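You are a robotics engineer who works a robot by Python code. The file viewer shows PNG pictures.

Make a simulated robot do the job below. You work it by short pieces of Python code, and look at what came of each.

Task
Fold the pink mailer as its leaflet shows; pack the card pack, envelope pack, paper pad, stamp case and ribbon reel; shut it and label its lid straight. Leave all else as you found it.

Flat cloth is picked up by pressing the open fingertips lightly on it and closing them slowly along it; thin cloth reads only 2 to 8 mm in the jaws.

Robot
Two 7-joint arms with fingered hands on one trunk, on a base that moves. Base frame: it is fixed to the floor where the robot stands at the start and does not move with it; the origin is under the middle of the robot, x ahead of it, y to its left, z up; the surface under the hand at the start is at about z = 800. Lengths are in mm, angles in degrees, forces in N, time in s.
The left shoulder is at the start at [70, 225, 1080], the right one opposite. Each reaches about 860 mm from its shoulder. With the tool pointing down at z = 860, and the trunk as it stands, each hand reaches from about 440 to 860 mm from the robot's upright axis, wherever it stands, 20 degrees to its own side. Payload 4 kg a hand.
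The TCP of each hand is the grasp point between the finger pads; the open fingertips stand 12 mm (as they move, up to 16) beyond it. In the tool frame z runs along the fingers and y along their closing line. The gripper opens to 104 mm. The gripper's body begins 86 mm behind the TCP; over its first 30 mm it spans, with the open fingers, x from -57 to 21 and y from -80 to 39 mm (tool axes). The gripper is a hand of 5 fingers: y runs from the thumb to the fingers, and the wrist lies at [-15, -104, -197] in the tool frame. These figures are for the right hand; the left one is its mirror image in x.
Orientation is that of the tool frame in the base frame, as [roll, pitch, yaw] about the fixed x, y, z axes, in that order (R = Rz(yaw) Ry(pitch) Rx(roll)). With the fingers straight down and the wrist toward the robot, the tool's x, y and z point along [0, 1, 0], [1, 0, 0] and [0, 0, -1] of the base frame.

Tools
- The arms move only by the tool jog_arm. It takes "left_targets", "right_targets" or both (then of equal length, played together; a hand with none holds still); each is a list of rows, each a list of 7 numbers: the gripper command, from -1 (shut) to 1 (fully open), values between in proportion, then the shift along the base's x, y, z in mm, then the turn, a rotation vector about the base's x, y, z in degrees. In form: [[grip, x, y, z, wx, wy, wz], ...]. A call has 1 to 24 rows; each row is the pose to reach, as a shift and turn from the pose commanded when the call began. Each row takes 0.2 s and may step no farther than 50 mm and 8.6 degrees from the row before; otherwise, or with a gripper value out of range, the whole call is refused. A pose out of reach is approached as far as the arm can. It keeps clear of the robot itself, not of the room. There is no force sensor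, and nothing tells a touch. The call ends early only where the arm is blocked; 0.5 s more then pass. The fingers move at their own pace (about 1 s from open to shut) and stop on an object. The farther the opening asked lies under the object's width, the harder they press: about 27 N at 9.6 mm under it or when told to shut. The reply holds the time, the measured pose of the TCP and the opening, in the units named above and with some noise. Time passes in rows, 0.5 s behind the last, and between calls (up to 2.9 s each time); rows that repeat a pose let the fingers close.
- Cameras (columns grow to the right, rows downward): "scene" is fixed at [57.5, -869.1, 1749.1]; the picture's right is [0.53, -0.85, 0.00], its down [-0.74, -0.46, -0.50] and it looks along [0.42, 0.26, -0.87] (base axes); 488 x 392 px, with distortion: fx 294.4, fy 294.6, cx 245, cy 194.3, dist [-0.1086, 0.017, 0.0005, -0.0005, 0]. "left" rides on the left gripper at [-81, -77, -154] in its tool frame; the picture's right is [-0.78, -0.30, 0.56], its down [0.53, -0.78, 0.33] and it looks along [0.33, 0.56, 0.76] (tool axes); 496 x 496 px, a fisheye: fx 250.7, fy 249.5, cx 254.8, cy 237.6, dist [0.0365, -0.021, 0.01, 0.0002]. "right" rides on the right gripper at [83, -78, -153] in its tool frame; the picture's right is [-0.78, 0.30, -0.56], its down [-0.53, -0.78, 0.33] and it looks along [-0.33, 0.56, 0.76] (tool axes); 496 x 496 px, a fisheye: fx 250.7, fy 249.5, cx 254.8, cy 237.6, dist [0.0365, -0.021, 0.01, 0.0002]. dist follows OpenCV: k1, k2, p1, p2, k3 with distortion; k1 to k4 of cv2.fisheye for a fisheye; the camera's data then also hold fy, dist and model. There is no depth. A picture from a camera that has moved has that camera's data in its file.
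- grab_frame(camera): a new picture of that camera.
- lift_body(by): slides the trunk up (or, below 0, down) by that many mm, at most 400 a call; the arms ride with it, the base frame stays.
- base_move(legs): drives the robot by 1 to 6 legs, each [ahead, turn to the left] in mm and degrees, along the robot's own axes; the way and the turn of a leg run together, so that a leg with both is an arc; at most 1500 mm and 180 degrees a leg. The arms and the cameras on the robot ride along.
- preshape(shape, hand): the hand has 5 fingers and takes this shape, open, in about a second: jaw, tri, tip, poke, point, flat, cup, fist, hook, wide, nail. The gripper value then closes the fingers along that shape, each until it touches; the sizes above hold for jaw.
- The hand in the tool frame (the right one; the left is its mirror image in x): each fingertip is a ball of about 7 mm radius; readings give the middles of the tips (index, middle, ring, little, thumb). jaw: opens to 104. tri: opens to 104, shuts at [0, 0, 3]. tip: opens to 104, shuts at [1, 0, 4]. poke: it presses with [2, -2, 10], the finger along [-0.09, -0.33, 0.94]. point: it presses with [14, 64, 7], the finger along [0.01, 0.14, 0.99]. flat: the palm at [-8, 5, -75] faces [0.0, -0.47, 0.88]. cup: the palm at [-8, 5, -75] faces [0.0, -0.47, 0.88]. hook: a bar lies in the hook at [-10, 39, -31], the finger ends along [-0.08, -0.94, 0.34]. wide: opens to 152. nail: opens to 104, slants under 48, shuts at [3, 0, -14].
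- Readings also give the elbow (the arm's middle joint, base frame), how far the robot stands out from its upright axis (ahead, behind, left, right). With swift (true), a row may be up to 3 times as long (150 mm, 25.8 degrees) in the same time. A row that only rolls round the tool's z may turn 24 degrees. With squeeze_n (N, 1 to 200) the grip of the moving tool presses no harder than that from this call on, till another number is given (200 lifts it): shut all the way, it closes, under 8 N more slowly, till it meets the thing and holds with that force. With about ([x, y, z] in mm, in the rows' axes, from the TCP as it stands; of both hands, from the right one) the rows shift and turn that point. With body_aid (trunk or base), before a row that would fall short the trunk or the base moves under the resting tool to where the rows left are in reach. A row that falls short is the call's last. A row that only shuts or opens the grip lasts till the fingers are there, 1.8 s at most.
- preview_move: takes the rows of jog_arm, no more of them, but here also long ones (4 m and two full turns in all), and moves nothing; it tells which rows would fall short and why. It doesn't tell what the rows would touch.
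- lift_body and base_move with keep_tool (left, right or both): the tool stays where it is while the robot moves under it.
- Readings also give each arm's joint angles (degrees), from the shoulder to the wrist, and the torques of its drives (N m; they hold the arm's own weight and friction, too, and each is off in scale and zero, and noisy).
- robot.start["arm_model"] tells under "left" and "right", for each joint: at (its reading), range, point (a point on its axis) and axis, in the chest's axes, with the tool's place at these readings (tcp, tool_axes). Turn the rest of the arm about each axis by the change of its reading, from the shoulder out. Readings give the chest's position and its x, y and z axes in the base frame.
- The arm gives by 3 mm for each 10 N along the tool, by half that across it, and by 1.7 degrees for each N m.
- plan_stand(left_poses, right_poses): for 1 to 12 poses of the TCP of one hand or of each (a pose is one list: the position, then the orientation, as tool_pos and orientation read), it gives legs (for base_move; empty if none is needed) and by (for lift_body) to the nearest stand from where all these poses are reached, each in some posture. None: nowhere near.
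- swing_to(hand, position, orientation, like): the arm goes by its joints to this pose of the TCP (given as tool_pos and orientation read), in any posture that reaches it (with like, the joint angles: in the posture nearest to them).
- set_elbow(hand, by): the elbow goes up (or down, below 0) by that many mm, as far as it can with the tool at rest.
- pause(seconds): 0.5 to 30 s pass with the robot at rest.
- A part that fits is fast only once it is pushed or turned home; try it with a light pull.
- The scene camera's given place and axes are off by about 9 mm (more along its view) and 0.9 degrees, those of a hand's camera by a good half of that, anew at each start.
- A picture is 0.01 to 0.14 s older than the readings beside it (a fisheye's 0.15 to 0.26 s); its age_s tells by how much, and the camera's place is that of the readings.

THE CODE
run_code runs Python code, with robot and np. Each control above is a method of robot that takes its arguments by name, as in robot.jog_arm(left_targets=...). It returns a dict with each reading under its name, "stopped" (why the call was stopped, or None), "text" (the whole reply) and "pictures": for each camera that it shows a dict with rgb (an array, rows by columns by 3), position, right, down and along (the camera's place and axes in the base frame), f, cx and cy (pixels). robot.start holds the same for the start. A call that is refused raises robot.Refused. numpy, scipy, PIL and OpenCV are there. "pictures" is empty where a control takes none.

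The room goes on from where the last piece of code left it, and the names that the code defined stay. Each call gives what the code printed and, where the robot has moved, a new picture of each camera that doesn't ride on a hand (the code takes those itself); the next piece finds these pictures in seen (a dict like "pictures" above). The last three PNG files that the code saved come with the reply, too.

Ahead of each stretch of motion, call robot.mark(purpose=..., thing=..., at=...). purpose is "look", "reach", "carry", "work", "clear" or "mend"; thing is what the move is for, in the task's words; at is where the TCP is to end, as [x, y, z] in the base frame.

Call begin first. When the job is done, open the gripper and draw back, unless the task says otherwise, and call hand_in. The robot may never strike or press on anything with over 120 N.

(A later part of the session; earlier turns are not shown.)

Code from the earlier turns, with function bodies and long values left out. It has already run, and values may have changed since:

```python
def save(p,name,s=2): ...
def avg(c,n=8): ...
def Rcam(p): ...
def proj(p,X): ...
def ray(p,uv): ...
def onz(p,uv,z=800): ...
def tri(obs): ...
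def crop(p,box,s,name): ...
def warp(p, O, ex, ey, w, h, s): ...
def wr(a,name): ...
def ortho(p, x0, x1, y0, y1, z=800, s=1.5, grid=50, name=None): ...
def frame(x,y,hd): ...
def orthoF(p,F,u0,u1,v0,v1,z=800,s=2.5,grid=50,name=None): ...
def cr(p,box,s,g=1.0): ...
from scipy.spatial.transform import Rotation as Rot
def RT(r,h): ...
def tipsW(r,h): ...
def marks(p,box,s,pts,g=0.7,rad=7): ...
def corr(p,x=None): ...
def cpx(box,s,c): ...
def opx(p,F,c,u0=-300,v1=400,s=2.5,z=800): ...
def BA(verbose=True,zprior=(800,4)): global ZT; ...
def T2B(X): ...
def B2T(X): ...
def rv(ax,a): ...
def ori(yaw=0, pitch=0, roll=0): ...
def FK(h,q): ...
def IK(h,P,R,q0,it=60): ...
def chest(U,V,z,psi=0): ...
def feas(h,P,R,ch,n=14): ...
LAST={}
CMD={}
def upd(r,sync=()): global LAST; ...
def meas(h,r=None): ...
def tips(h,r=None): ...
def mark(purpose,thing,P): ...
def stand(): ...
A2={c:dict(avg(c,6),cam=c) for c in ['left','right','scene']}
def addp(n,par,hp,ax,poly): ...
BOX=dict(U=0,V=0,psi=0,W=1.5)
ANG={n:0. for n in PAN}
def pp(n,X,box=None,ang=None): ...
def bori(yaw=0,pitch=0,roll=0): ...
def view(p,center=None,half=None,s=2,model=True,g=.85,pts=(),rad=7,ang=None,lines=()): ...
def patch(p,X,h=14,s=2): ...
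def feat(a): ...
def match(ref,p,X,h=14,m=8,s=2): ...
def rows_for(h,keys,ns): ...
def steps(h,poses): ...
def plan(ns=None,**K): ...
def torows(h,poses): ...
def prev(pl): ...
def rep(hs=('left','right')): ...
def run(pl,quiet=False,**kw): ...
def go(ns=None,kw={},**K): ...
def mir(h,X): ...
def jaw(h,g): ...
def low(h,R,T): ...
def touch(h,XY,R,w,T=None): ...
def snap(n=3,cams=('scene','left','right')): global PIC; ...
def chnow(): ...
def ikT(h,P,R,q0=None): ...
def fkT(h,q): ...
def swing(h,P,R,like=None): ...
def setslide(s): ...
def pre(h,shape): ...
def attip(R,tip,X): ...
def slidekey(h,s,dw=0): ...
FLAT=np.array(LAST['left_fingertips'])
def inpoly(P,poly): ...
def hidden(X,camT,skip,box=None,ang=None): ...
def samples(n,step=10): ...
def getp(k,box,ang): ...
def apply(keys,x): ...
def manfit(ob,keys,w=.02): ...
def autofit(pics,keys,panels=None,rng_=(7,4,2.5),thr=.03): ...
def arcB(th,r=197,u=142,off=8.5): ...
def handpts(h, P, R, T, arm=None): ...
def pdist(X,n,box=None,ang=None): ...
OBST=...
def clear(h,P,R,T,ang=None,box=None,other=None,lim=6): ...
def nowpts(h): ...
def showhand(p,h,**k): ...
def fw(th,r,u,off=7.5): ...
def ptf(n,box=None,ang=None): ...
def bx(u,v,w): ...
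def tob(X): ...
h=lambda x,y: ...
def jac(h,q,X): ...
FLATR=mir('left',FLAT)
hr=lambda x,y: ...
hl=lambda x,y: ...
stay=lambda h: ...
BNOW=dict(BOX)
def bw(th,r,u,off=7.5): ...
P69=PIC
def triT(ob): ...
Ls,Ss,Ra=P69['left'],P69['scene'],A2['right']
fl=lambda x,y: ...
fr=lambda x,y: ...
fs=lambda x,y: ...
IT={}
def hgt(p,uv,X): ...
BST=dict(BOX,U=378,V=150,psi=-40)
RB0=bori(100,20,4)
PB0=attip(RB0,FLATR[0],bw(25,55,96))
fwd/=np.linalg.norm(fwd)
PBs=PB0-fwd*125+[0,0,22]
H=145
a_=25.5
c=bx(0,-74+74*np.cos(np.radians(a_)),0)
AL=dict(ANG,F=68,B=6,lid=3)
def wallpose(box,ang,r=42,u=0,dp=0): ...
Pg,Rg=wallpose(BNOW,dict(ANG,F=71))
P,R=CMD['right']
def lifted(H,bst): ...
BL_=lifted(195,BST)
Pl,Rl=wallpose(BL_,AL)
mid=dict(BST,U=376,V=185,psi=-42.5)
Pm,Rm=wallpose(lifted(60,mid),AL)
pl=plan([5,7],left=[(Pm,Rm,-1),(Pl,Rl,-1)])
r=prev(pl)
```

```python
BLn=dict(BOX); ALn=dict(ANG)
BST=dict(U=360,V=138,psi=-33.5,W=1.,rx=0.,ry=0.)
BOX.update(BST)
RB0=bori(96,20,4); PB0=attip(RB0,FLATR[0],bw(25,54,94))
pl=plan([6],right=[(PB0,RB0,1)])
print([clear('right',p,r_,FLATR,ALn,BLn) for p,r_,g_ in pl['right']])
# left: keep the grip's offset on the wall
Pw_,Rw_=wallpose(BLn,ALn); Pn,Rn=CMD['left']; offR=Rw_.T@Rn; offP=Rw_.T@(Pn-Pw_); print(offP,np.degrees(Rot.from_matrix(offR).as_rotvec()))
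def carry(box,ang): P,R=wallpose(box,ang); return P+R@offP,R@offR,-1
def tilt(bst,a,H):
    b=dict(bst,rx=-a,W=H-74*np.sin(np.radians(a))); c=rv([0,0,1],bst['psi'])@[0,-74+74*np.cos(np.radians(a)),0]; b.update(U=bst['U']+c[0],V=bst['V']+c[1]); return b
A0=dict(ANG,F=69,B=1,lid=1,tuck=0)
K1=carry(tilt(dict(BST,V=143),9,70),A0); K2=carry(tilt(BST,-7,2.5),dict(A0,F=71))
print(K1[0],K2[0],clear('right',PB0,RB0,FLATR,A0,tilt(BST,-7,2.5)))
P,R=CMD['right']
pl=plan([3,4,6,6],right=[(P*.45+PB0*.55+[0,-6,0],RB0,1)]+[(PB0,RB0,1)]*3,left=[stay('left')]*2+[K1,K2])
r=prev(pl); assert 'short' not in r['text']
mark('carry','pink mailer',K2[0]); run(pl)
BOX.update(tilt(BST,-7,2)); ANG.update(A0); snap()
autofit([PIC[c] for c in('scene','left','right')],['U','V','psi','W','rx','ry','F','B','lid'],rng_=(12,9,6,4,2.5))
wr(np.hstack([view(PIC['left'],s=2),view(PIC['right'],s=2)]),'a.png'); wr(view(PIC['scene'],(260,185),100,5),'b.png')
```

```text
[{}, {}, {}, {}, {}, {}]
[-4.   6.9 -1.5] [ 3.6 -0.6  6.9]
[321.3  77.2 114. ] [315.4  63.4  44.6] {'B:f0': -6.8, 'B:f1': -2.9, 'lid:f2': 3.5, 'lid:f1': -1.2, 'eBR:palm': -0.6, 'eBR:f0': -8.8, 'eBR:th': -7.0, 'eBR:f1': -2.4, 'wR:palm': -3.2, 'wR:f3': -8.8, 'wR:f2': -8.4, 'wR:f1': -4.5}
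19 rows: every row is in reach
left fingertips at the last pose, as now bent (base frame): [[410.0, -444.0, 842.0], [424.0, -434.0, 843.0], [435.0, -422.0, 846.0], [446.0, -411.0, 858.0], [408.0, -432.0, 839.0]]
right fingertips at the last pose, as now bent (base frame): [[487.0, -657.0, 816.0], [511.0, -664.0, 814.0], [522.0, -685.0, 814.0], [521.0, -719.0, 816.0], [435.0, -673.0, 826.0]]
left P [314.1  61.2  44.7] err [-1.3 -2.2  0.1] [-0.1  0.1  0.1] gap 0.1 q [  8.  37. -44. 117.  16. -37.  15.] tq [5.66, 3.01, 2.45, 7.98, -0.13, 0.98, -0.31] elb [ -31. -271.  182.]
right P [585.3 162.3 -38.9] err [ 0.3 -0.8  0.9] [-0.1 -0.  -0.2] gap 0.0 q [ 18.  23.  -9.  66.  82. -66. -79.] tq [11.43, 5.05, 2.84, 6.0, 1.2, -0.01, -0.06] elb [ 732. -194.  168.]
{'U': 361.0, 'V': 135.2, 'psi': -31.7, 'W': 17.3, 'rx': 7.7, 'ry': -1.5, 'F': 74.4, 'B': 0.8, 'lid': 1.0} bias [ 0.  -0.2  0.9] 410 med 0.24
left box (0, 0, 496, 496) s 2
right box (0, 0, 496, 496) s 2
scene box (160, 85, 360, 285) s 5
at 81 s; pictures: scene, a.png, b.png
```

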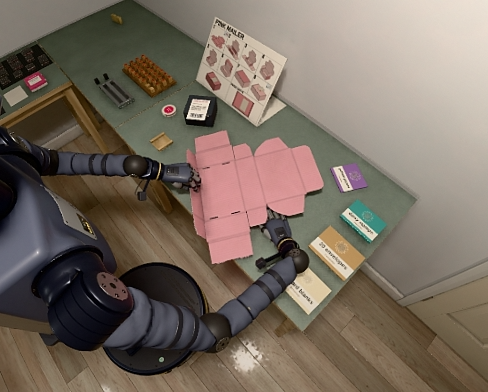

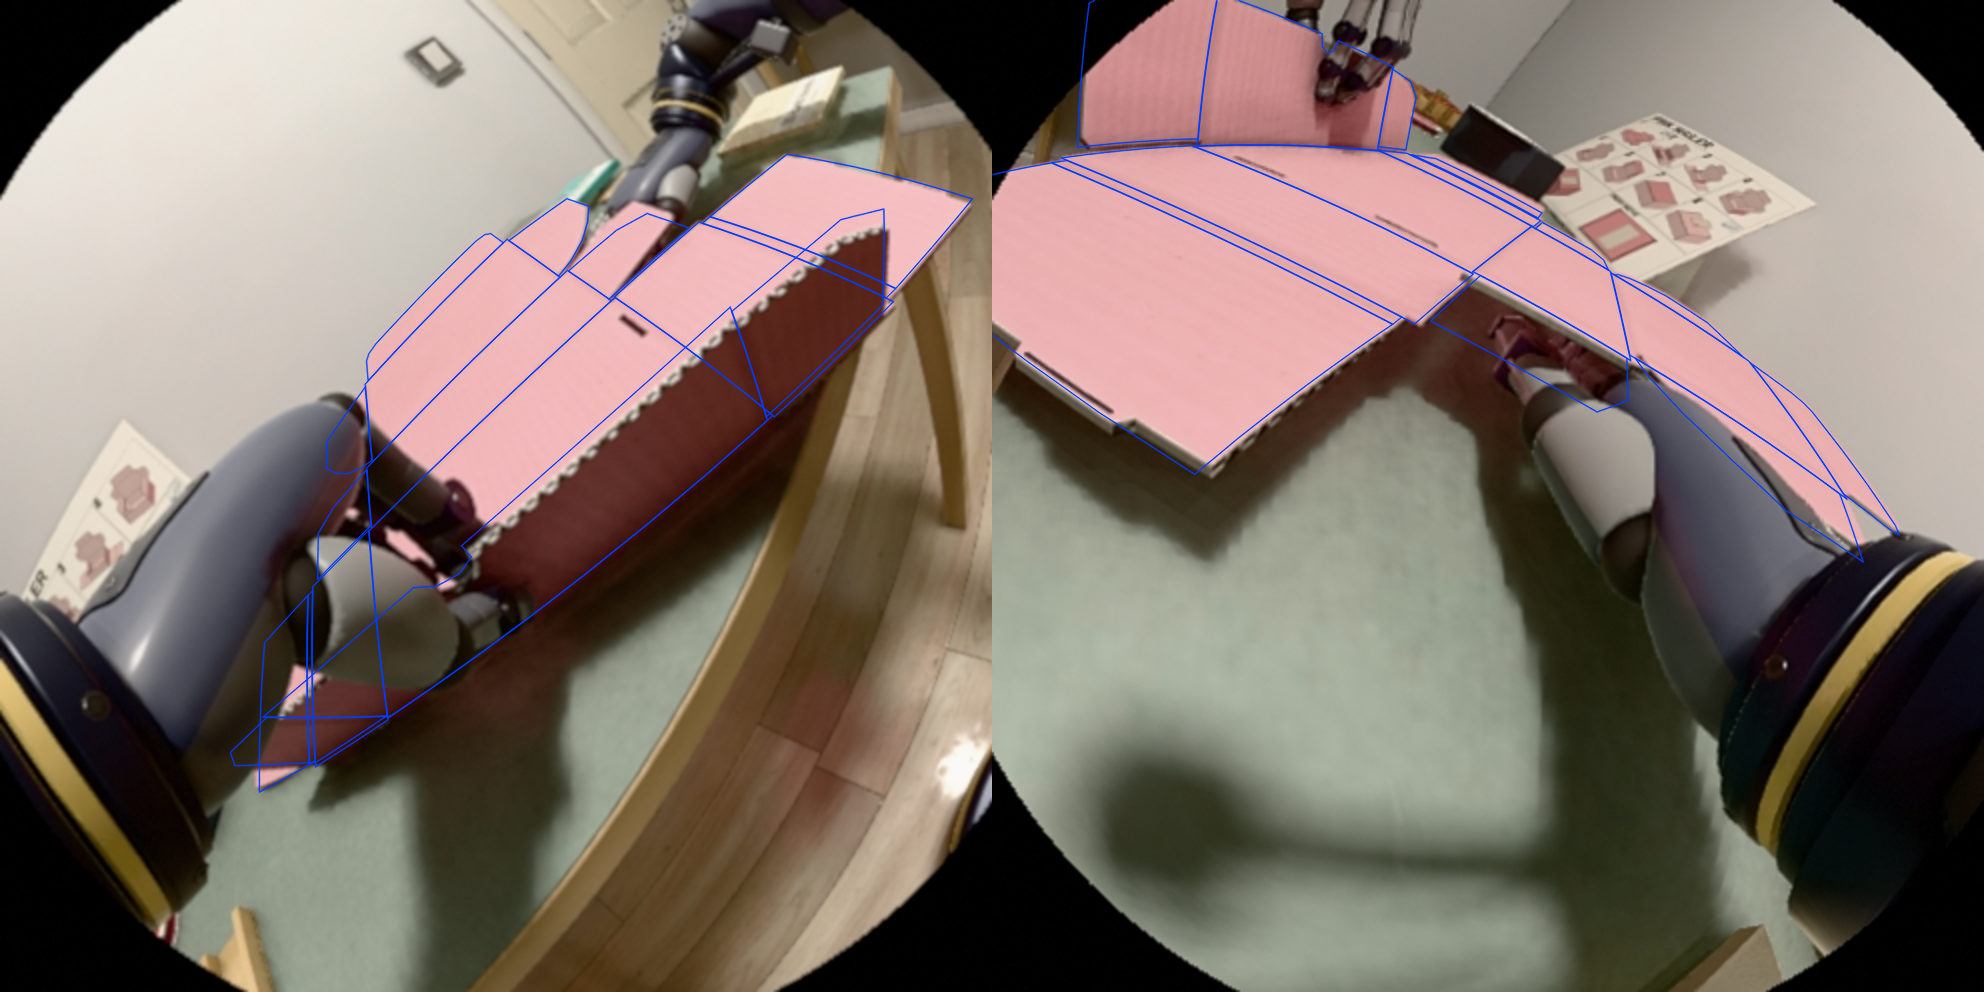

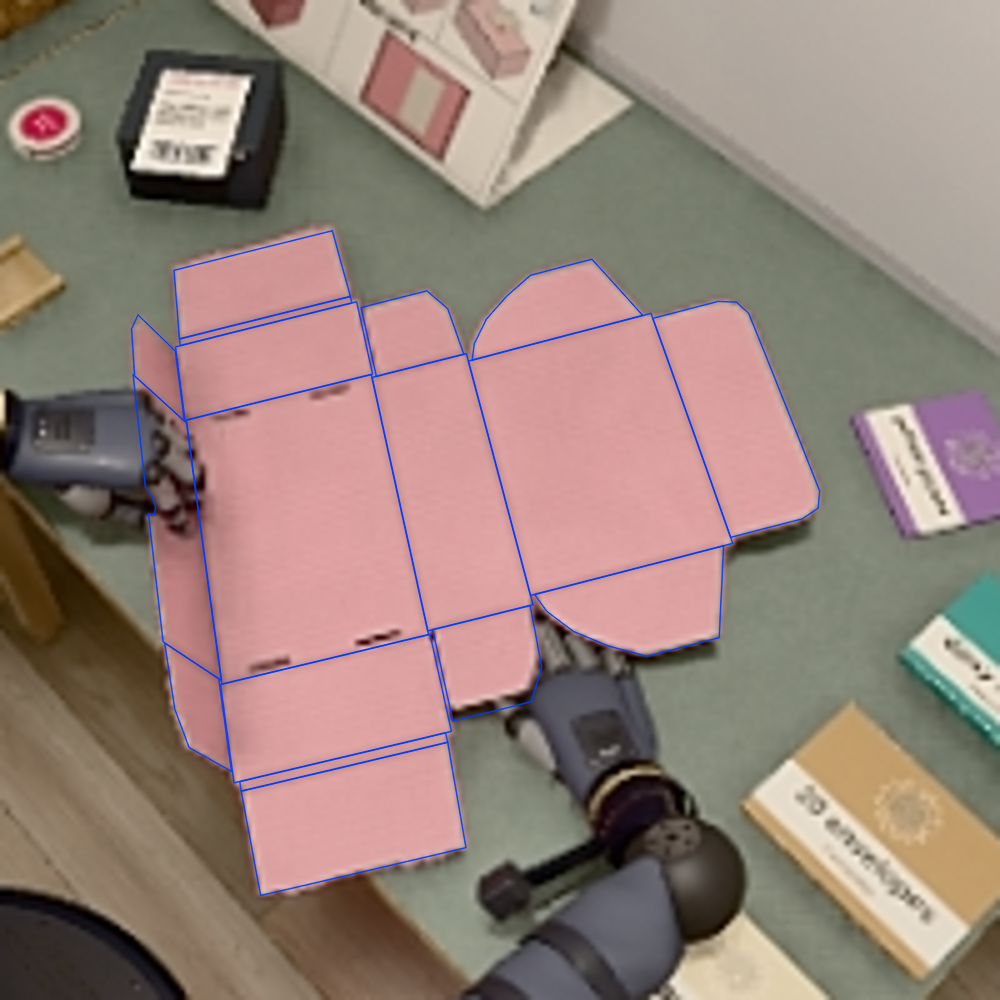

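```python
BT=dict(BOX); BOX.update(U=361.5,V=136,psi=-31.7,W=1,rx=0,ry=0); A0={n:0. for n in ANG}
for yaw,pit,rol,u,v in[(-36,-7,0,-42,-8),(-45,-10,0,0,-5),(-50,-14,0,15,-5),(-45,-14,8,5,-5),(-55,-10,-8,15,0),(-40,-14,0,-15,-8)]:
    R=bori(yaw,pit,rol); P=attip(R,FLAT[1],bx(u,v,6))
    f=[F for F in range(70,20,-2) if not any(k[:2] in('F:','eF') for k in clear('left',P,R,FLAT,dict(A0,F=F),lim=0))][0]
    b=[B for B in range(136,90,-2) if not any(k.split(':')[0] in('B','lid','tuck','wL','eBL') for k in clear('left',P,R,FLAT,dict(A0,B=B),lim=0))][0]
    print(yaw,pit,rol,u,v,'F',f,'B',b,(FLAT@R.T-FLAT[1]@R.T)[:,2])
```

```text
-36 -7 0 -42 -8 F 58 B 136 [ 5.8  0.   5.1 18.7 32.2]
-45 -10 0 0 -5 F 66 B 126 [ 6.4  0.   5.5 20.2 34.6]
-50 -14 0 15 -5 F 70 B 118 [ 7.1  0.   6.1 22.1 37.6]
-45 -14 8 5 -5 F 66 B 124 [ 4.   0.   9.2 28.  30.5]
-55 -10 -8 15 0 F 70 B 118 [ 9.4  0.   2.3 13.9 41.3]
-40 -14 0 -15 -8 F 68 B 124 [ 7.1  0.   6.1 22.1 37.6]
at 81 s; pictures: none, as the robot has not moved
```

```python
RLh=bori(-44,-6,0); PLh=attip(RLh,FLAT[1],bx(-12,-5,9-13))
P,R=CMD['left']; zt=R@[0,0,1]
Pup=attip(RLh,FLAT[1],bx(-12,-5,0))*[1,1,0]+[0,0,P[2]+70]; print(P,Pup,PLh)
mark('clear','pink mailer',Pup)
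pl=plan([2,3,3],left=[(P+[0,0,-4],R,-.5),(P-zt*52,R,-.4),(P+[-15,-5,75],bori(-25,5),-.3)])
run(pl,quiet=True); pre('left','flat')
mark('reach','pink mailer',PLh)
pl=plan([4,4],left=[(PLh+[0,0,75],RLh,1),(PLh+[0,0,36],RLh,1)])
print([clear('left',p,r_,FLAT,ANG,BT) for p,r_,g_ in pl['left']])
run(pl)
BOX.update(BT); snap()
autofit([PIC[c] for c in('scene','left','right')],['U','V','psi','W','rx','ry','F'],rng_=(12,9,6,4,2.5))
print(tob(tips('left')),tob(tips('right')))
wr(np.hstack([view(PIC['left'],s=2),view(PIC['right'],s=2)]),'a.png')
```

```text
[315.4  63.4  44.6] [245.9 101.3 114.6] [245.9 101.3 -13. ]
[[-12.5, 94.3, -22.3], [10.9, 100.4, -14.2], [32.1, 93.9, -20.2], [54.6, 71.2, -30.9], [-44.9, 54.2, -46.2]] 0.0
[{}, {}, {}, {}, {}, {}, {}, {}]
left P [244.8 100.8  22.3] err [-1.1 -0.6 -0.7] [ 0.1 -0.1 -0.1] gap 96.0 q [ 39.  38. -57.  93.  71. -63. -38.] tq [11.34, 2.52, 5.39, 6.49, 0.24, 0.78, -0.3] elb [ -38. -144.  248.]
right P [585.9 162.  -39.2] err [ 0.9 -1.1  0.6] [-0.1  0.1 -0.1] gap 96.1 q [ 18.  23.  -9.  66.  82. -66. -79.] tq [11.63, 4.71, 2.55, 5.8, 1.1, -0.04, -0.04] elb [ 731. -193.  169.]
{'U': 357.6, 'V': 132.3, 'psi': -32.0, 'W': 32.5, 'rx': -1.4, 'ry': -6.9, 'F': 51.0} bias [0.2 0.  0. ] 448 med 0.32
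[[ -1.6 -24.2  38.2]
 [-12.6  -2.1  30.1]
 [-32.8   8.2  35.9]
 [-63.6   9.   50.3]
 [ -7.4 -70.4  62.7]] [[ 98.3 131.2  16. ]
 [ 84.3 151.1  15.3]
 [ 91.9 173.3  10.2]
 [114.5 199.   16.7]
 [145.2 106.1  26.7]]
left box (0, 0, 496, 496) s 2
right box (0, 0, 496, 496) s 2
at 86 s; pictures: scene, a.png
```

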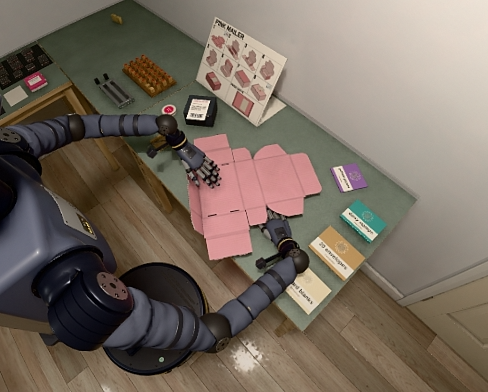

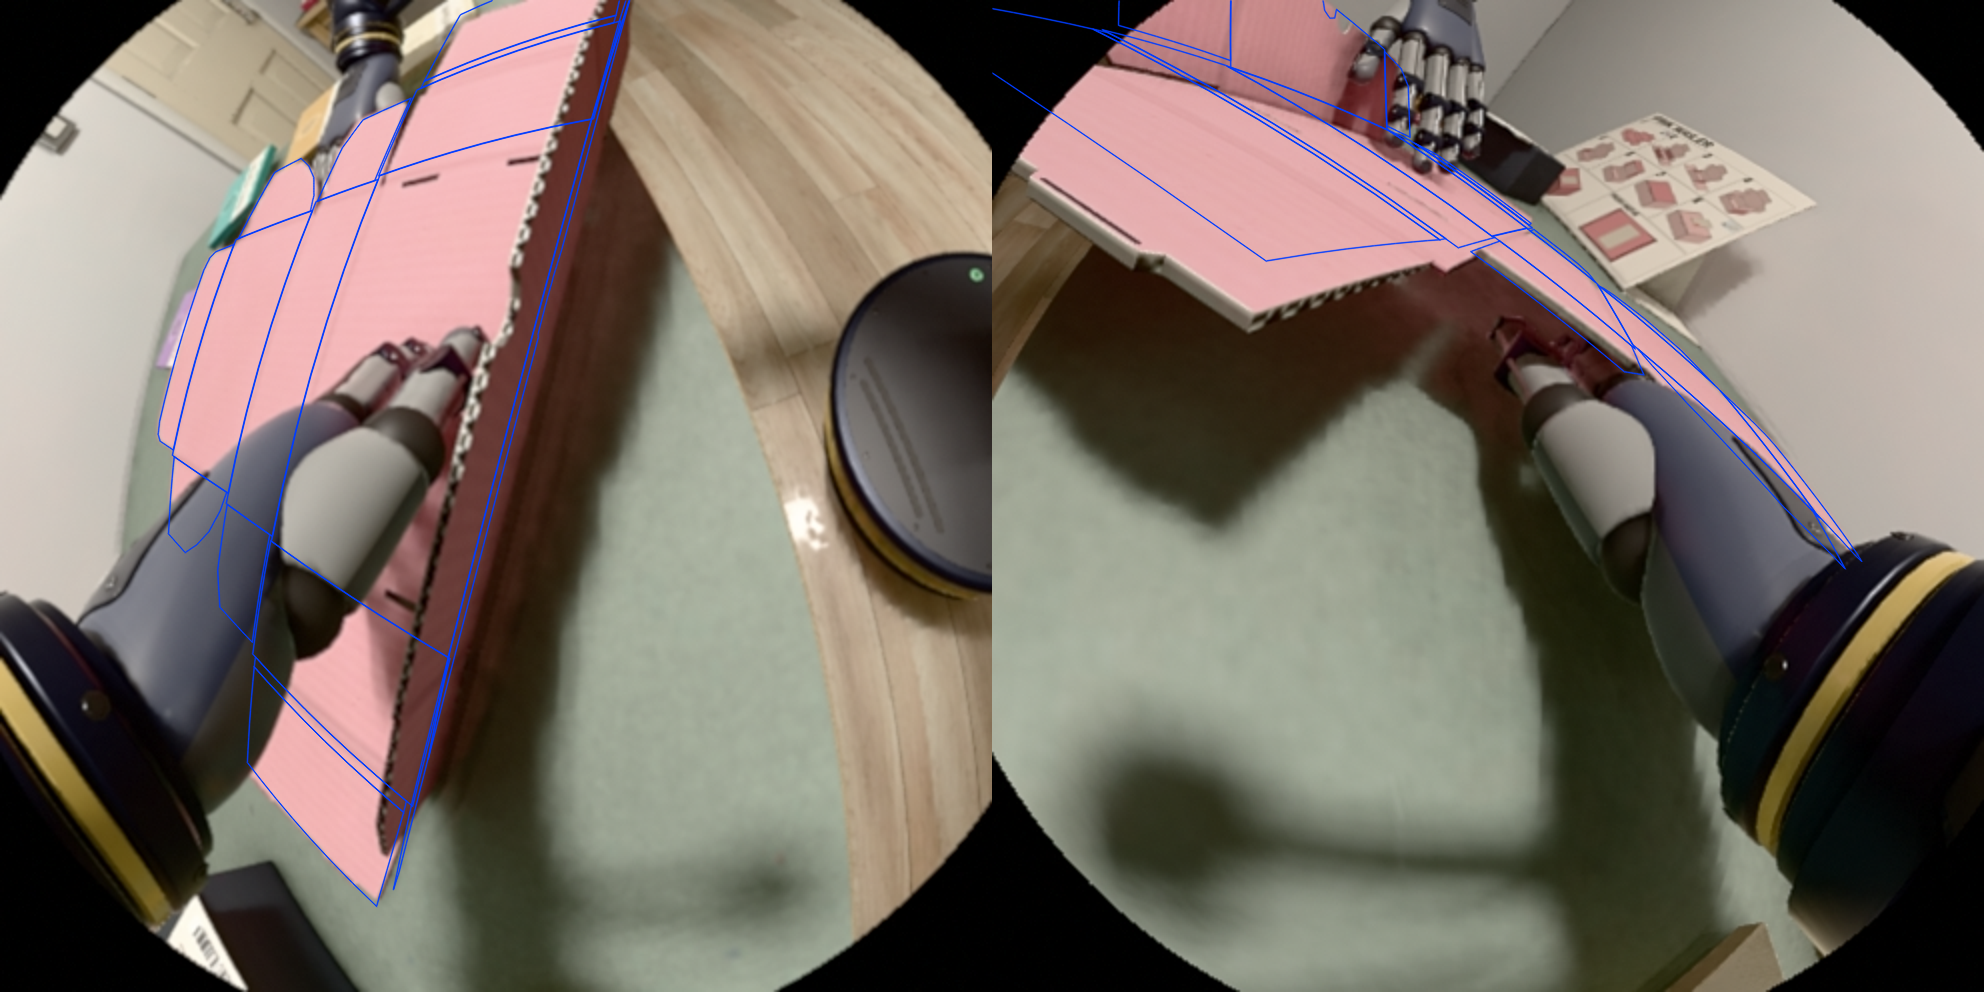

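```python
BOX.update(U=359,V=134,psi=-32,W=1,rx=0,ry=0)
mark('work','pink mailer',PLh)
go([7],left=[(PLh,RLh,1)])
for n in ANG: ANG[n]=0.
ANG.update(F=64,B=26,eBR=12); snap()
autofit([PIC[c] for c in('scene','left','right')],['U','V','psi','W','rx','B','lid','eBR','wR'],rng_=(12,9,6,4,2.5))
print(tob(tips('left')),tob(tips('right')))
wr(np.hstack([view(PIC['left'],s=2),view(PIC['right'],s=2)]),'a.png')
```

```text
left P [246.8 102.3  -5.7] err [0.9 1.  7.3] [ 1.6 -2.7  0.1] gap 96.0 q [ 36.  37. -57.  89.  72. -58. -43.] tq [5.04, 1.71, 0.47, 3.36, -0.58, -0.26, -0.39] elb [ -35. -156.  238.]
right P [583.9 162.1 -41.6] err [-1.1 -0.9 -1.8] [-0.3 -0.2 -0.2] gap 0.2 q [ 18.  23.  -9.  65.  82. -66. -79.] tq [13.04, 3.94, 3.21, 7.89, 2.19, -0.26, 0.0] elb [ 734. -195.  168.]
{'U': 359.1, 'V': 136.4, 'psi': -31.3, 'W': 7.4, 'rx': 3.7, 'B': 10.2, 'lid': 12.4, 'eBR': 23.9, 'wR': -12.1} bias [ 0.1  1.3 -1. ] 343 med 0.49
[[ -1.  -26.7  15. ]
 [ -8.3  -1.1  12.8]
 [-32.6   7.9  14.3]
 [-62.9   6.5  27. ]
 [ -7.8 -73.9  37.1]] [[ 97.1 123.4  12.2]
 [ 84.5 145.6  10.1]
 [ 94.8 166.5   4.9]
 [115.7 192.6  13.9]
 [145.3  99.9  22.7]]
left box (0, 0, 496, 496) s 2
right box (0, 0, 496, 496) s 2
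at 88 s; pictures: scene, a.png
```

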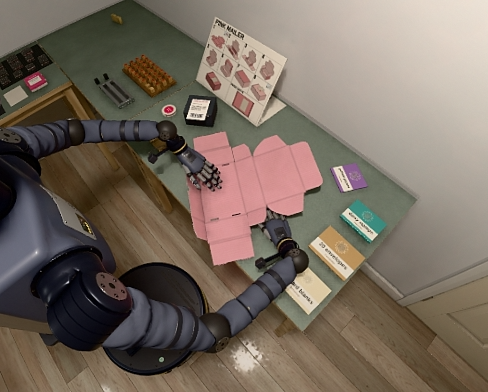

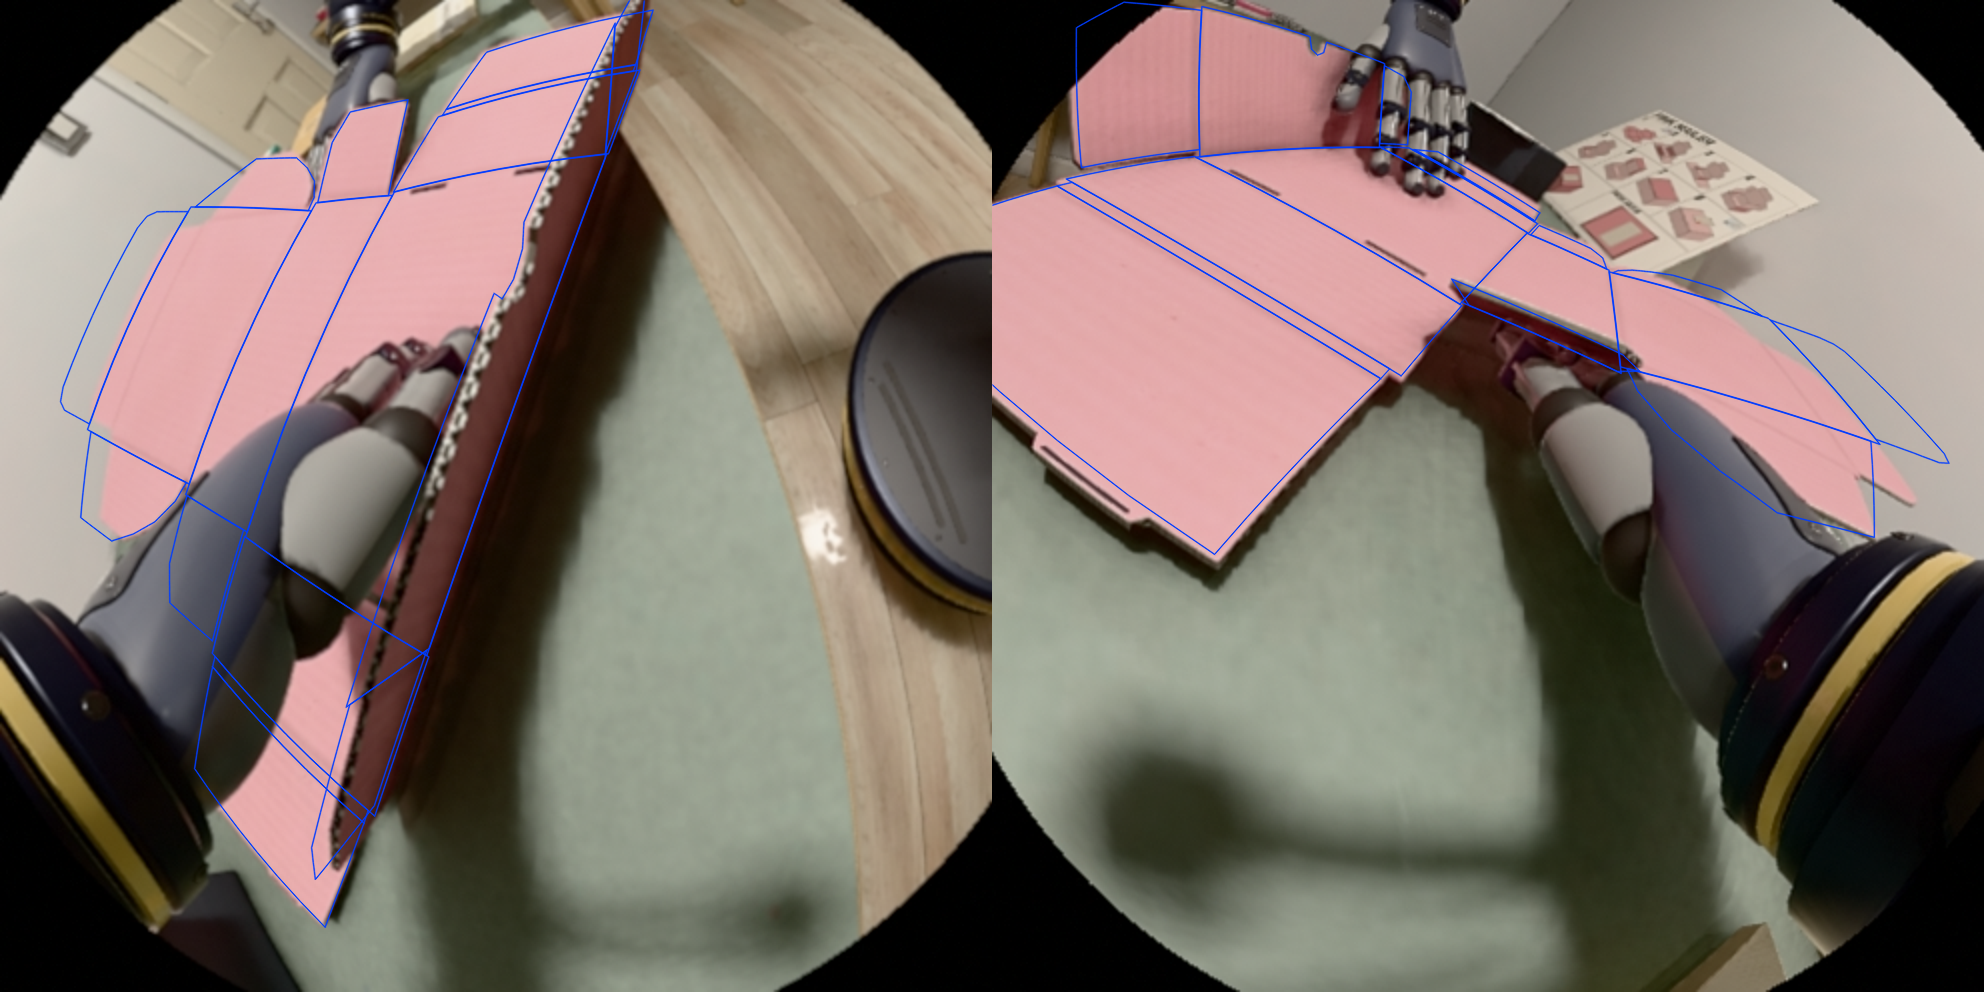

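```python
BOX.update(U=359,V=136,psi=-31.3,W=1,rx=0,ry=0)
PLh2=PLh+[0,0,-4]
KB=[(34,(100,20,4)),(52,(112,18,4))]
KR=[(attip(bori(*o),FLATR[0],bw(th,55,96)),bori(*o),1) for th,o in KB]
mark('work','pink mailer',KR[-1][0])
pl=plan([4,4],right=KR,left=[(PLh2,RLh,1)]*2); r=prev(pl); assert 'short' not in r['text']
run(pl)
ANG.update(F=66,B=50,lid=0,wR=0,eBR=15); snap()
autofit([PIC[c] for c in('scene','left','right')],['U','V','psi','B','lid','eBR'],rng_=(14,9,6,4,2.5))
print(tob(tips('left')),tob(tips('right')))
wr(np.hstack([view(PIC['left'],s=2),view(PIC['right'],s=2)]),'a.png')
```

```text
8 rows: every row is in reach
left fingertips at the last pose, as now bent (base frame): [[454.0, -478.0, 798.0], [476.0, -492.0, 796.0], [499.0, -482.0, 798.0], [521.0, -460.0, 811.0], [427.0, -440.0, 824.0]]
right fingertips at the last pose, as now bent (base frame): [[481.0, -648.0, 837.0], [506.0, -647.0, 835.0], [521.0, -665.0, 831.0], [533.0, -696.0, 839.0], [438.0, -678.0, 849.0]]
left P [249.1 102.5  -8.4] err [3.2 1.1 8.6] [ 1.9 -3.2 -0. ] gap 96.0 q [ 36.  37. -56.  89.  72. -57. -44.] tq [4.84, 3.73, -0.49, 1.45, -1.54, -1.05, -0.35] elb [ -33. -156.  232.]
right P [585.4 180.8 -13.9] err [1.4 0.5 0.4] [ 0.1 -0.3 -0.2] gap 0.2 q [ 34.  22. -16.  49.  83. -82. -91.] tq [16.09, 2.76, 2.84, 7.39, 2.49, -0.85, 0.09] elb [ 724. -120.  206.]
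{'U': 357.9, 'V': 130.3, 'psi': -33.7, 'B': 50.5, 'lid': -0.6, 'eBR': 21.3} bias [ 0.2 -0.3  2. ] 399 med 0.43
[[ -0.3 -19.9  13.3]
 [ -7.9   0.8   7.6]
 [-33.8   9.9   9.8]
 [-63.6  10.7  25.2]
 [ -5.3 -67.6  35. ]] [[ 86.8 123.2  43.3]
 [ 68.4 140.   37.2]
 [ 70.7 164.4  30.9]
 [ 81.7 195.5  39.9]
 [140.5 119.4  50.3]]
left box (0, 0, 496, 496) s 2
right box (0, 0, 496, 496) s 2
at 90 s; pictures: scene, a.png
```

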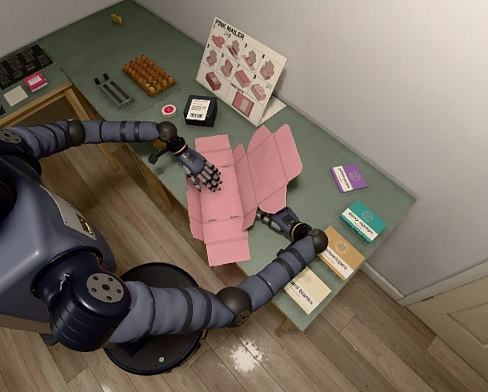

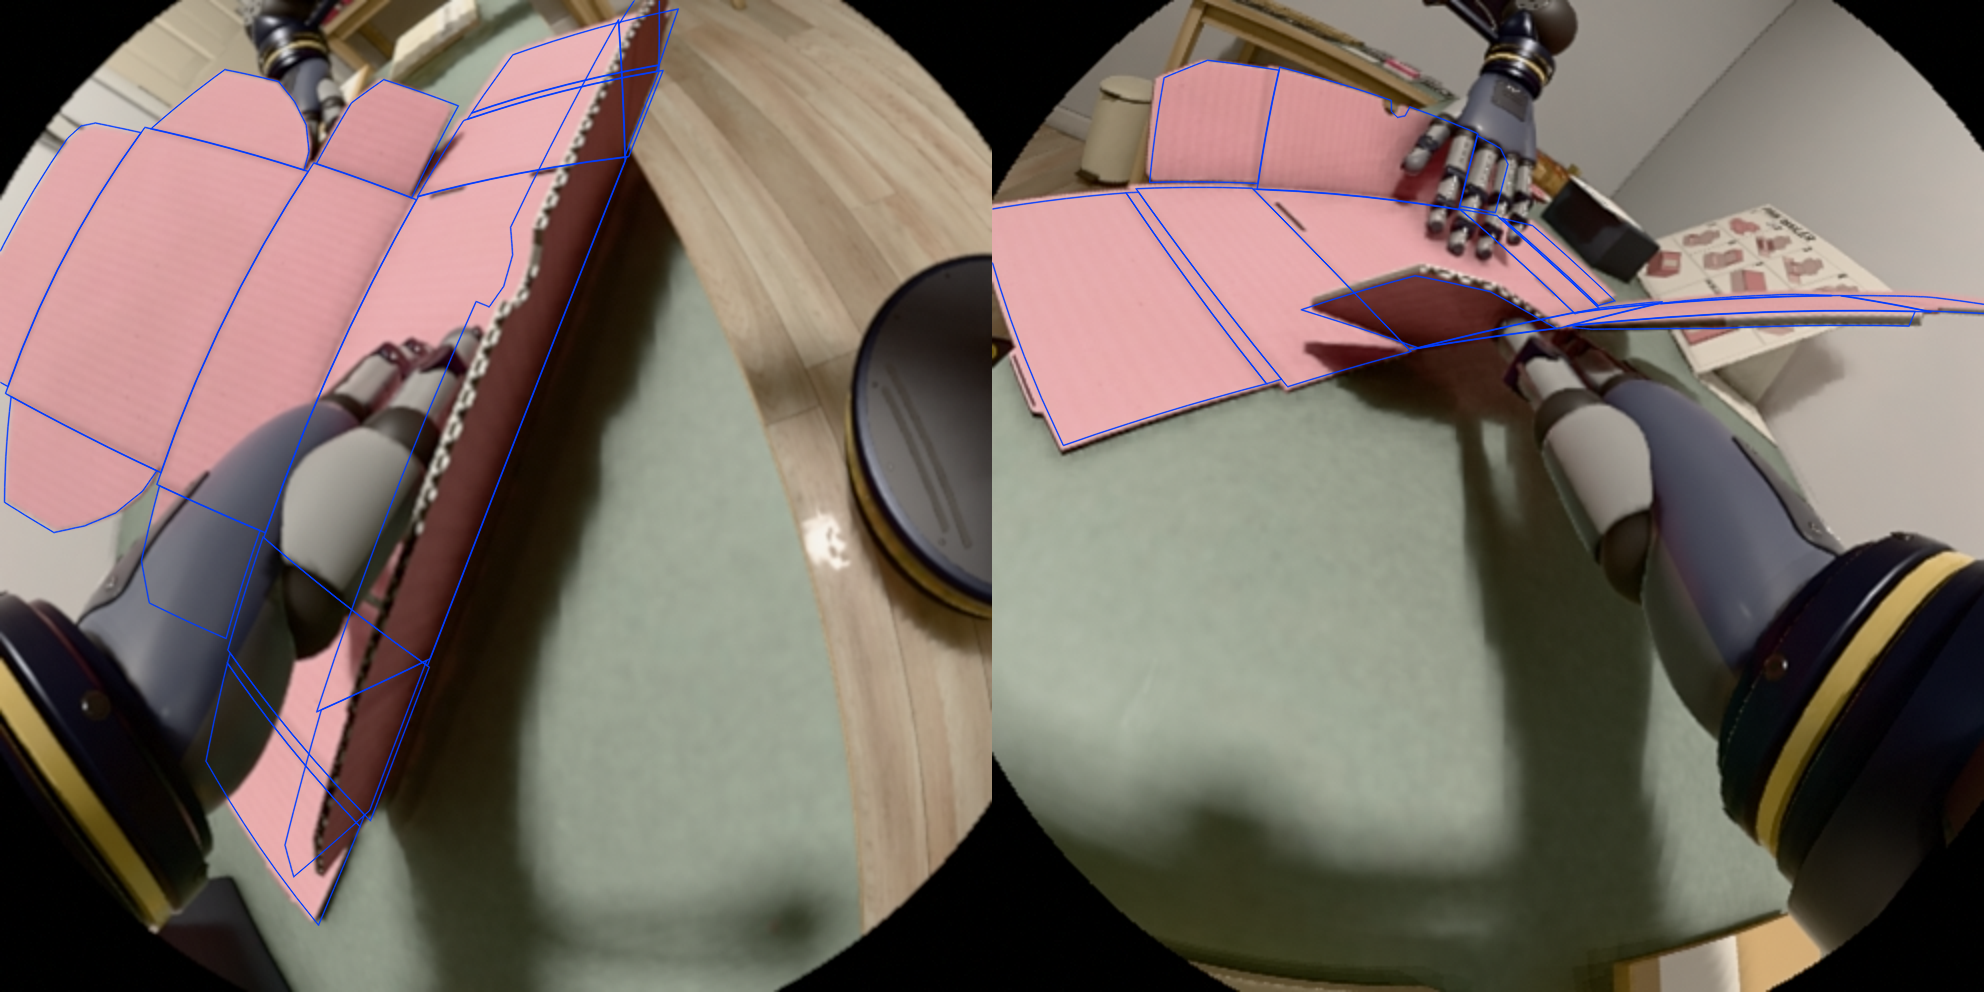

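```python
KB=[(68,(122,14,4)),(90,(128,6,0)),(114,(128,-6,0))]
KR=[(attip(bori(*o),FLATR[0],bw(th,58,88,6)),bori(*o),1) for th,o in KB]
for (th,o),k in zip(KB,KR): print(th,clear('right',k[0],k[1],FLATR,dict(ANG,B=th,eBR=8)),clear('left',*meas('left'),np.array(LAST['left_fingertips']),dict(ANG,B=th,F=58)))
mark('work','pink mailer',KR[-1][0])
pl=plan([3,4,4],right=KR); r=prev(pl); assert 'short' not in r['text']
run(pl)
ANG.update(F=60,B=108,lid=0,wR=0,eBR=8); snap()
autofit([PIC[c] for c in('scene','left','right')],['U','V','psi','B','lid','eBR'],rng_=(14,9,6,4,2.5))
print(tob(tips('left')),tob(tips('right')))
wr(np.hstack([view(PIC['left'],s=2),view(PIC['right'],s=2)]),'a.png'); wr(view(PIC['scene'],(240,185),100,5),'b.png')
```

```text
68 {'B:f0': -1.7, 'lid:f0': 2.1, 'eBR:th': -2.9, 'eBR:f0': 5.5, 'wR:f0': 2.8} {'base:f2': 1.1, 'base:f0': 4.6, 'base:f1': -1.1, 'F:th': 2.8, 'table:f2': 2.8, 'table:f1': 0.6}
90 {'B:f0': -1.8, 'lid:f0': 5.9, 'eBR:th': 5.2} {'base:f2': 1.1, 'base:f0': 4.6, 'base:f1': -1.1, 'F:th': 2.8, 'table:f2': 2.8, 'table:f1': 0.6}
114 {'B:f0': -1.7} {'base:f2': 1.1, 'base:f0': 4.6, 'base:f1': -1.1, 'F:th': 2.8, 'table:f2': 2.8, 'table:f1': 0.6}
11 rows: every row is in reach
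right fingertips at the last pose, as now bent (base frame): [[438.0, -592.0, 859.0], [461.0, -590.0, 851.0], [481.0, -606.0, 852.0], [499.0, -628.0, 870.0], [404.0, -627.0, 883.0]]
left P [250.6 102.1  -7.9] err [4.7 0.8 9.1] [ 1.7 -3.3 -0.5] gap 96.0 q [ 36.  37. -57.  89.  73. -57. -45.] tq [6.08, 5.53, 0.67, 0.9, -2.06, -0.64, -0.08] elb [ -33. -156.  232.]
right P [558.1 147.4  45.1] err [-0.8 -0.1  3.3] [-0.   0.6 -0.4] gap 0.2 q [ 35.  26. -29.  78.  67. -90. -71.] tq [12.56, 1.84, 2.46, 5.47, 0.96, -0.42, -0.13] elb [ 739. -123.  212.]
{'U': 359.2, 'V': 133.1, 'psi': -33.5, 'B': 94.0, 'lid': 34.0, 'eBR': -1.6} bias [-0.1  1.4 -1.4] 317 med 0.21
[[  2.1 -23.   13.8]
 [ -8.3  -0.3   6.7]
 [-30.9   8.8  12.8]
 [-60.9   8.3  25.6]
 [ -3.8 -71.2  36.5]] [[ 86.6  50.8  62.3]
 [ 65.7  65.2  54.4]
 [ 61.5  87.8  55.5]
 [ 62.6 118.   74.2]
 [134.3  51.5  86.5]]
left box (0, 0, 496, 496) s 2
right box (0, 0, 496, 496) s 2
scene box (140, 85, 340, 285) s 5
at 93 s; pictures: scene, a.png, b.png
```

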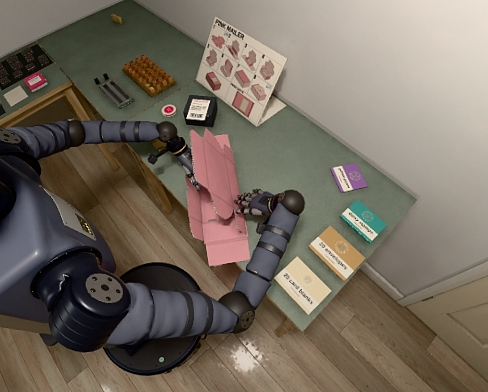

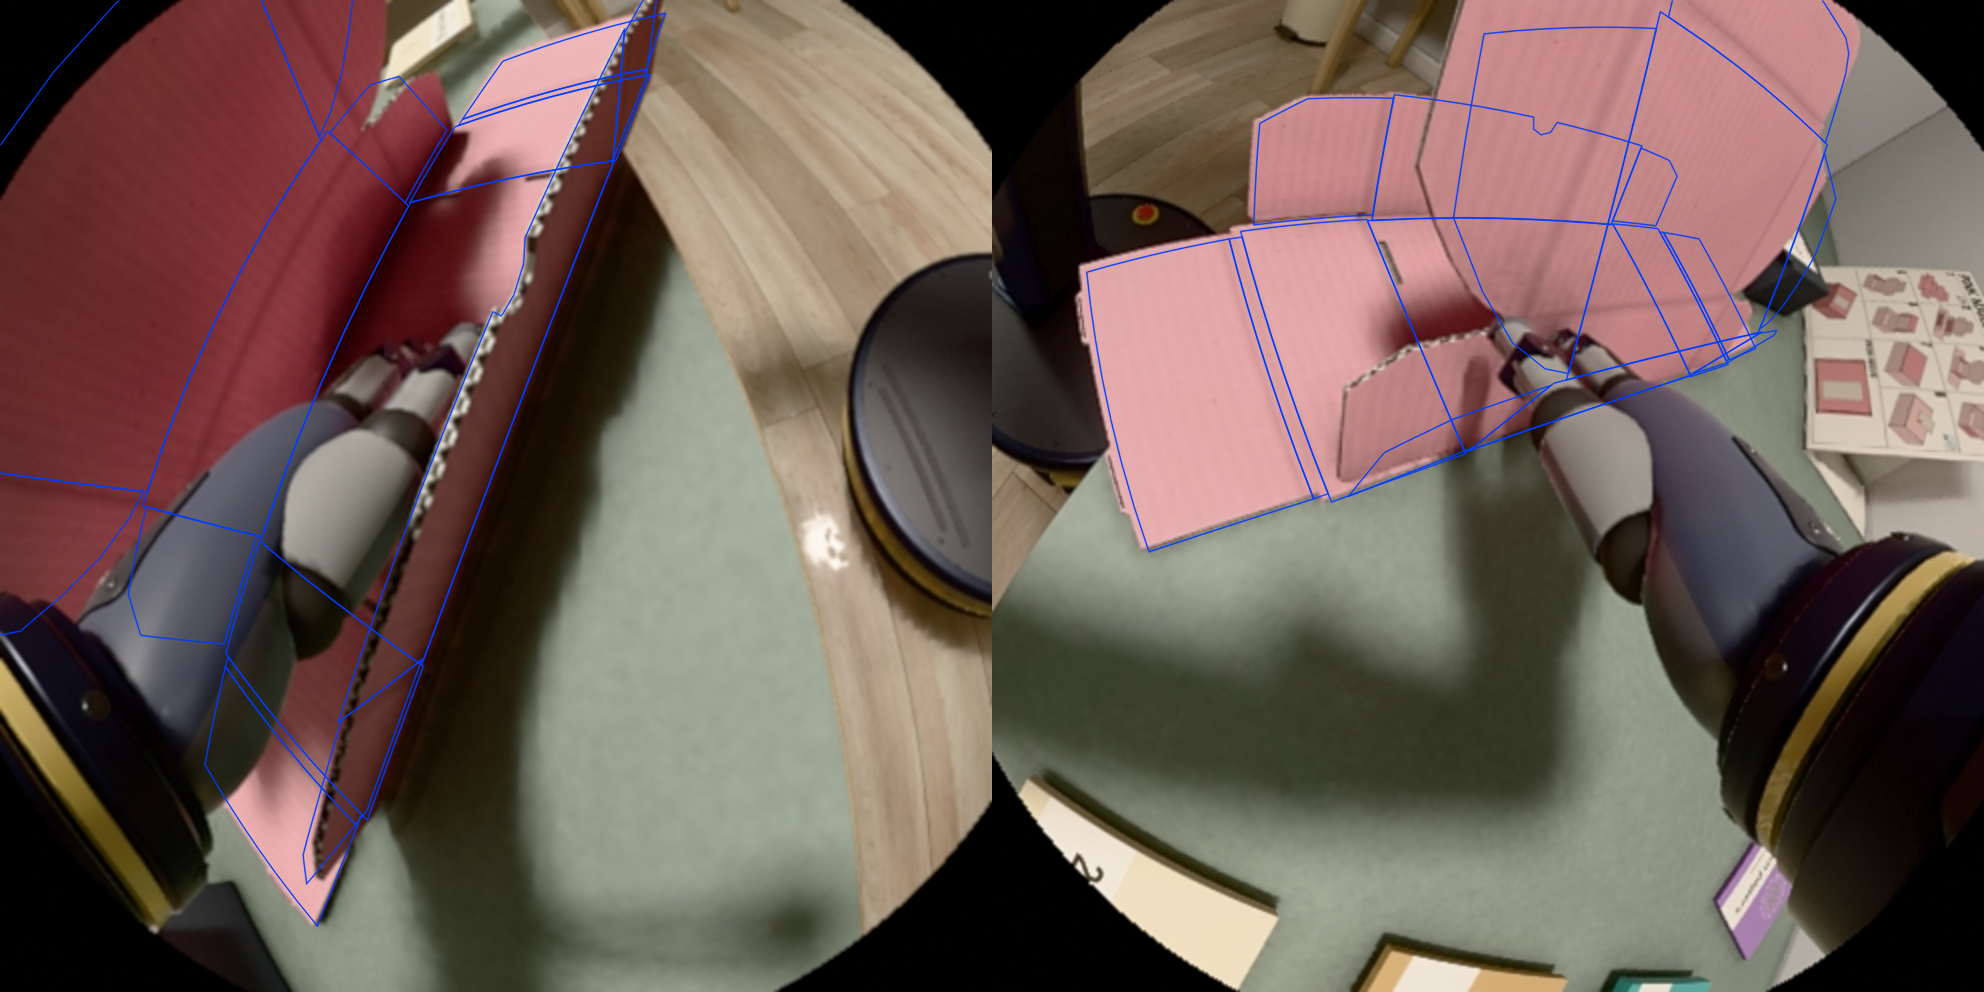

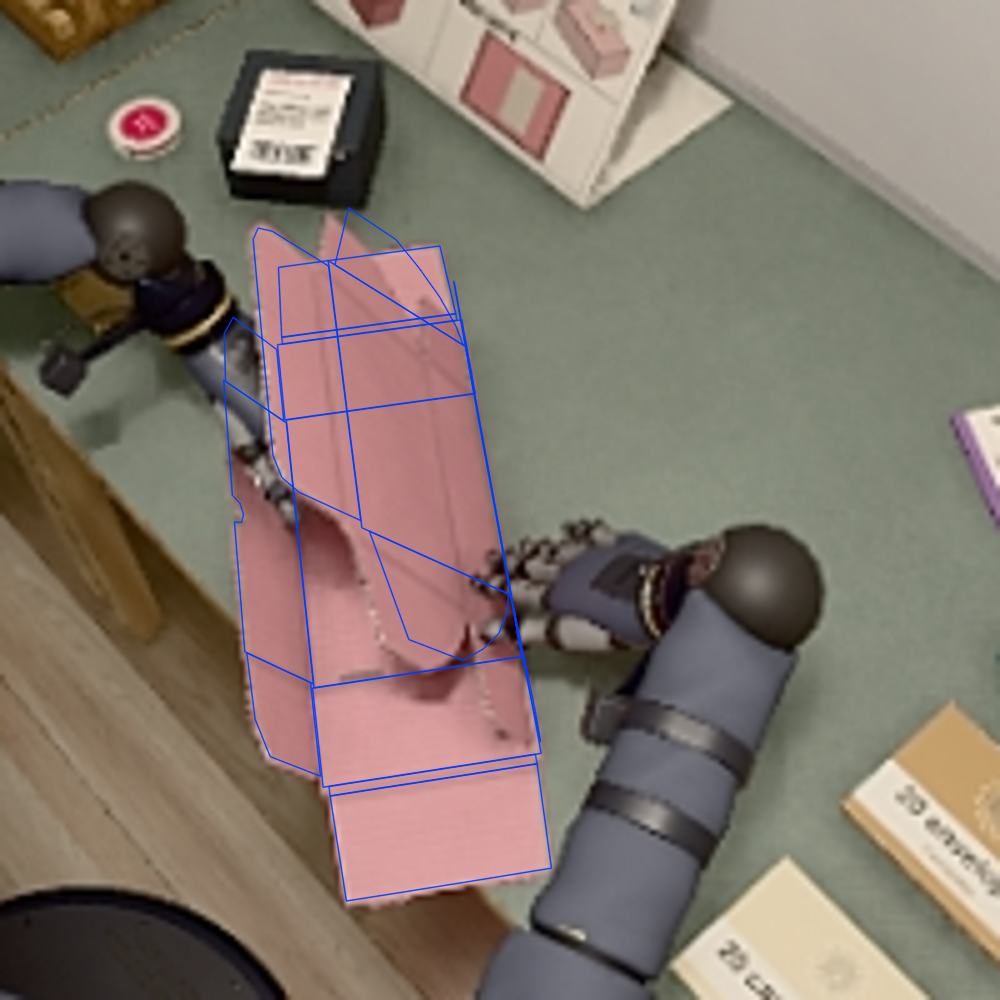

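```python
BOX.update(U=358.5,V=132,psi=-33.6); ANG.update(B=118,lid=0,eBR=6)
autofit([PIC[c] for c in('scene','right')],['B'],rng_=(5,3))
R=bori(128,-16,0); K=(attip(R,FLATR[0],bw(135,58,88,6)),R,1)
mark('work','pink mailer',K[0])
go([5],right=[K]); upd(robot.pause(seconds=8))
ANG.update(B=134); snap()
print(tob(tips('left'))[1],tob(tips('right'))[:2])
wr(np.hstack([view(PIC['left'],s=2),view(PIC['right'],s=2)]),'a.png'); wr(view(PIC['scene'],(240,185),100,5),'b.png')
```

```text
{'B': 118.0} bias [ 0.1 -0.3] 280 med 0.46
left P [251.  102.1  -7.8] err [5.1 0.8 9.2] [ 1.8 -3.2 -0.5] gap 96.0 q [ 36.  37. -57.  89.  73. -57. -44.] tq [5.65, 5.65, 0.77, 0.75, -1.94, -0.67, -0.19] elb [ -29. -153.  237.]
right P [550.2 133.6  51.6] err [ 0.  -0.6  2.8] [ 0.3  0.6 -0.2] gap 96.2 q [ 36.  26. -34.  85.  59. -93. -62.] tq [11.73, 1.89, 2.6, 4.4, 0.73, -0.28, -0.12] elb [ 735. -120.  218.]
[-8.4  1.4  6.8] [[87.6 36.8 50.1]
 [66.7 50.  42.1]]
left box (0, 0, 496, 496) s 2
right box (0, 0, 496, 496) s 2
scene box (140, 85, 340, 285) s 5
at 103 s; pictures: scene, a.png, b.png
```

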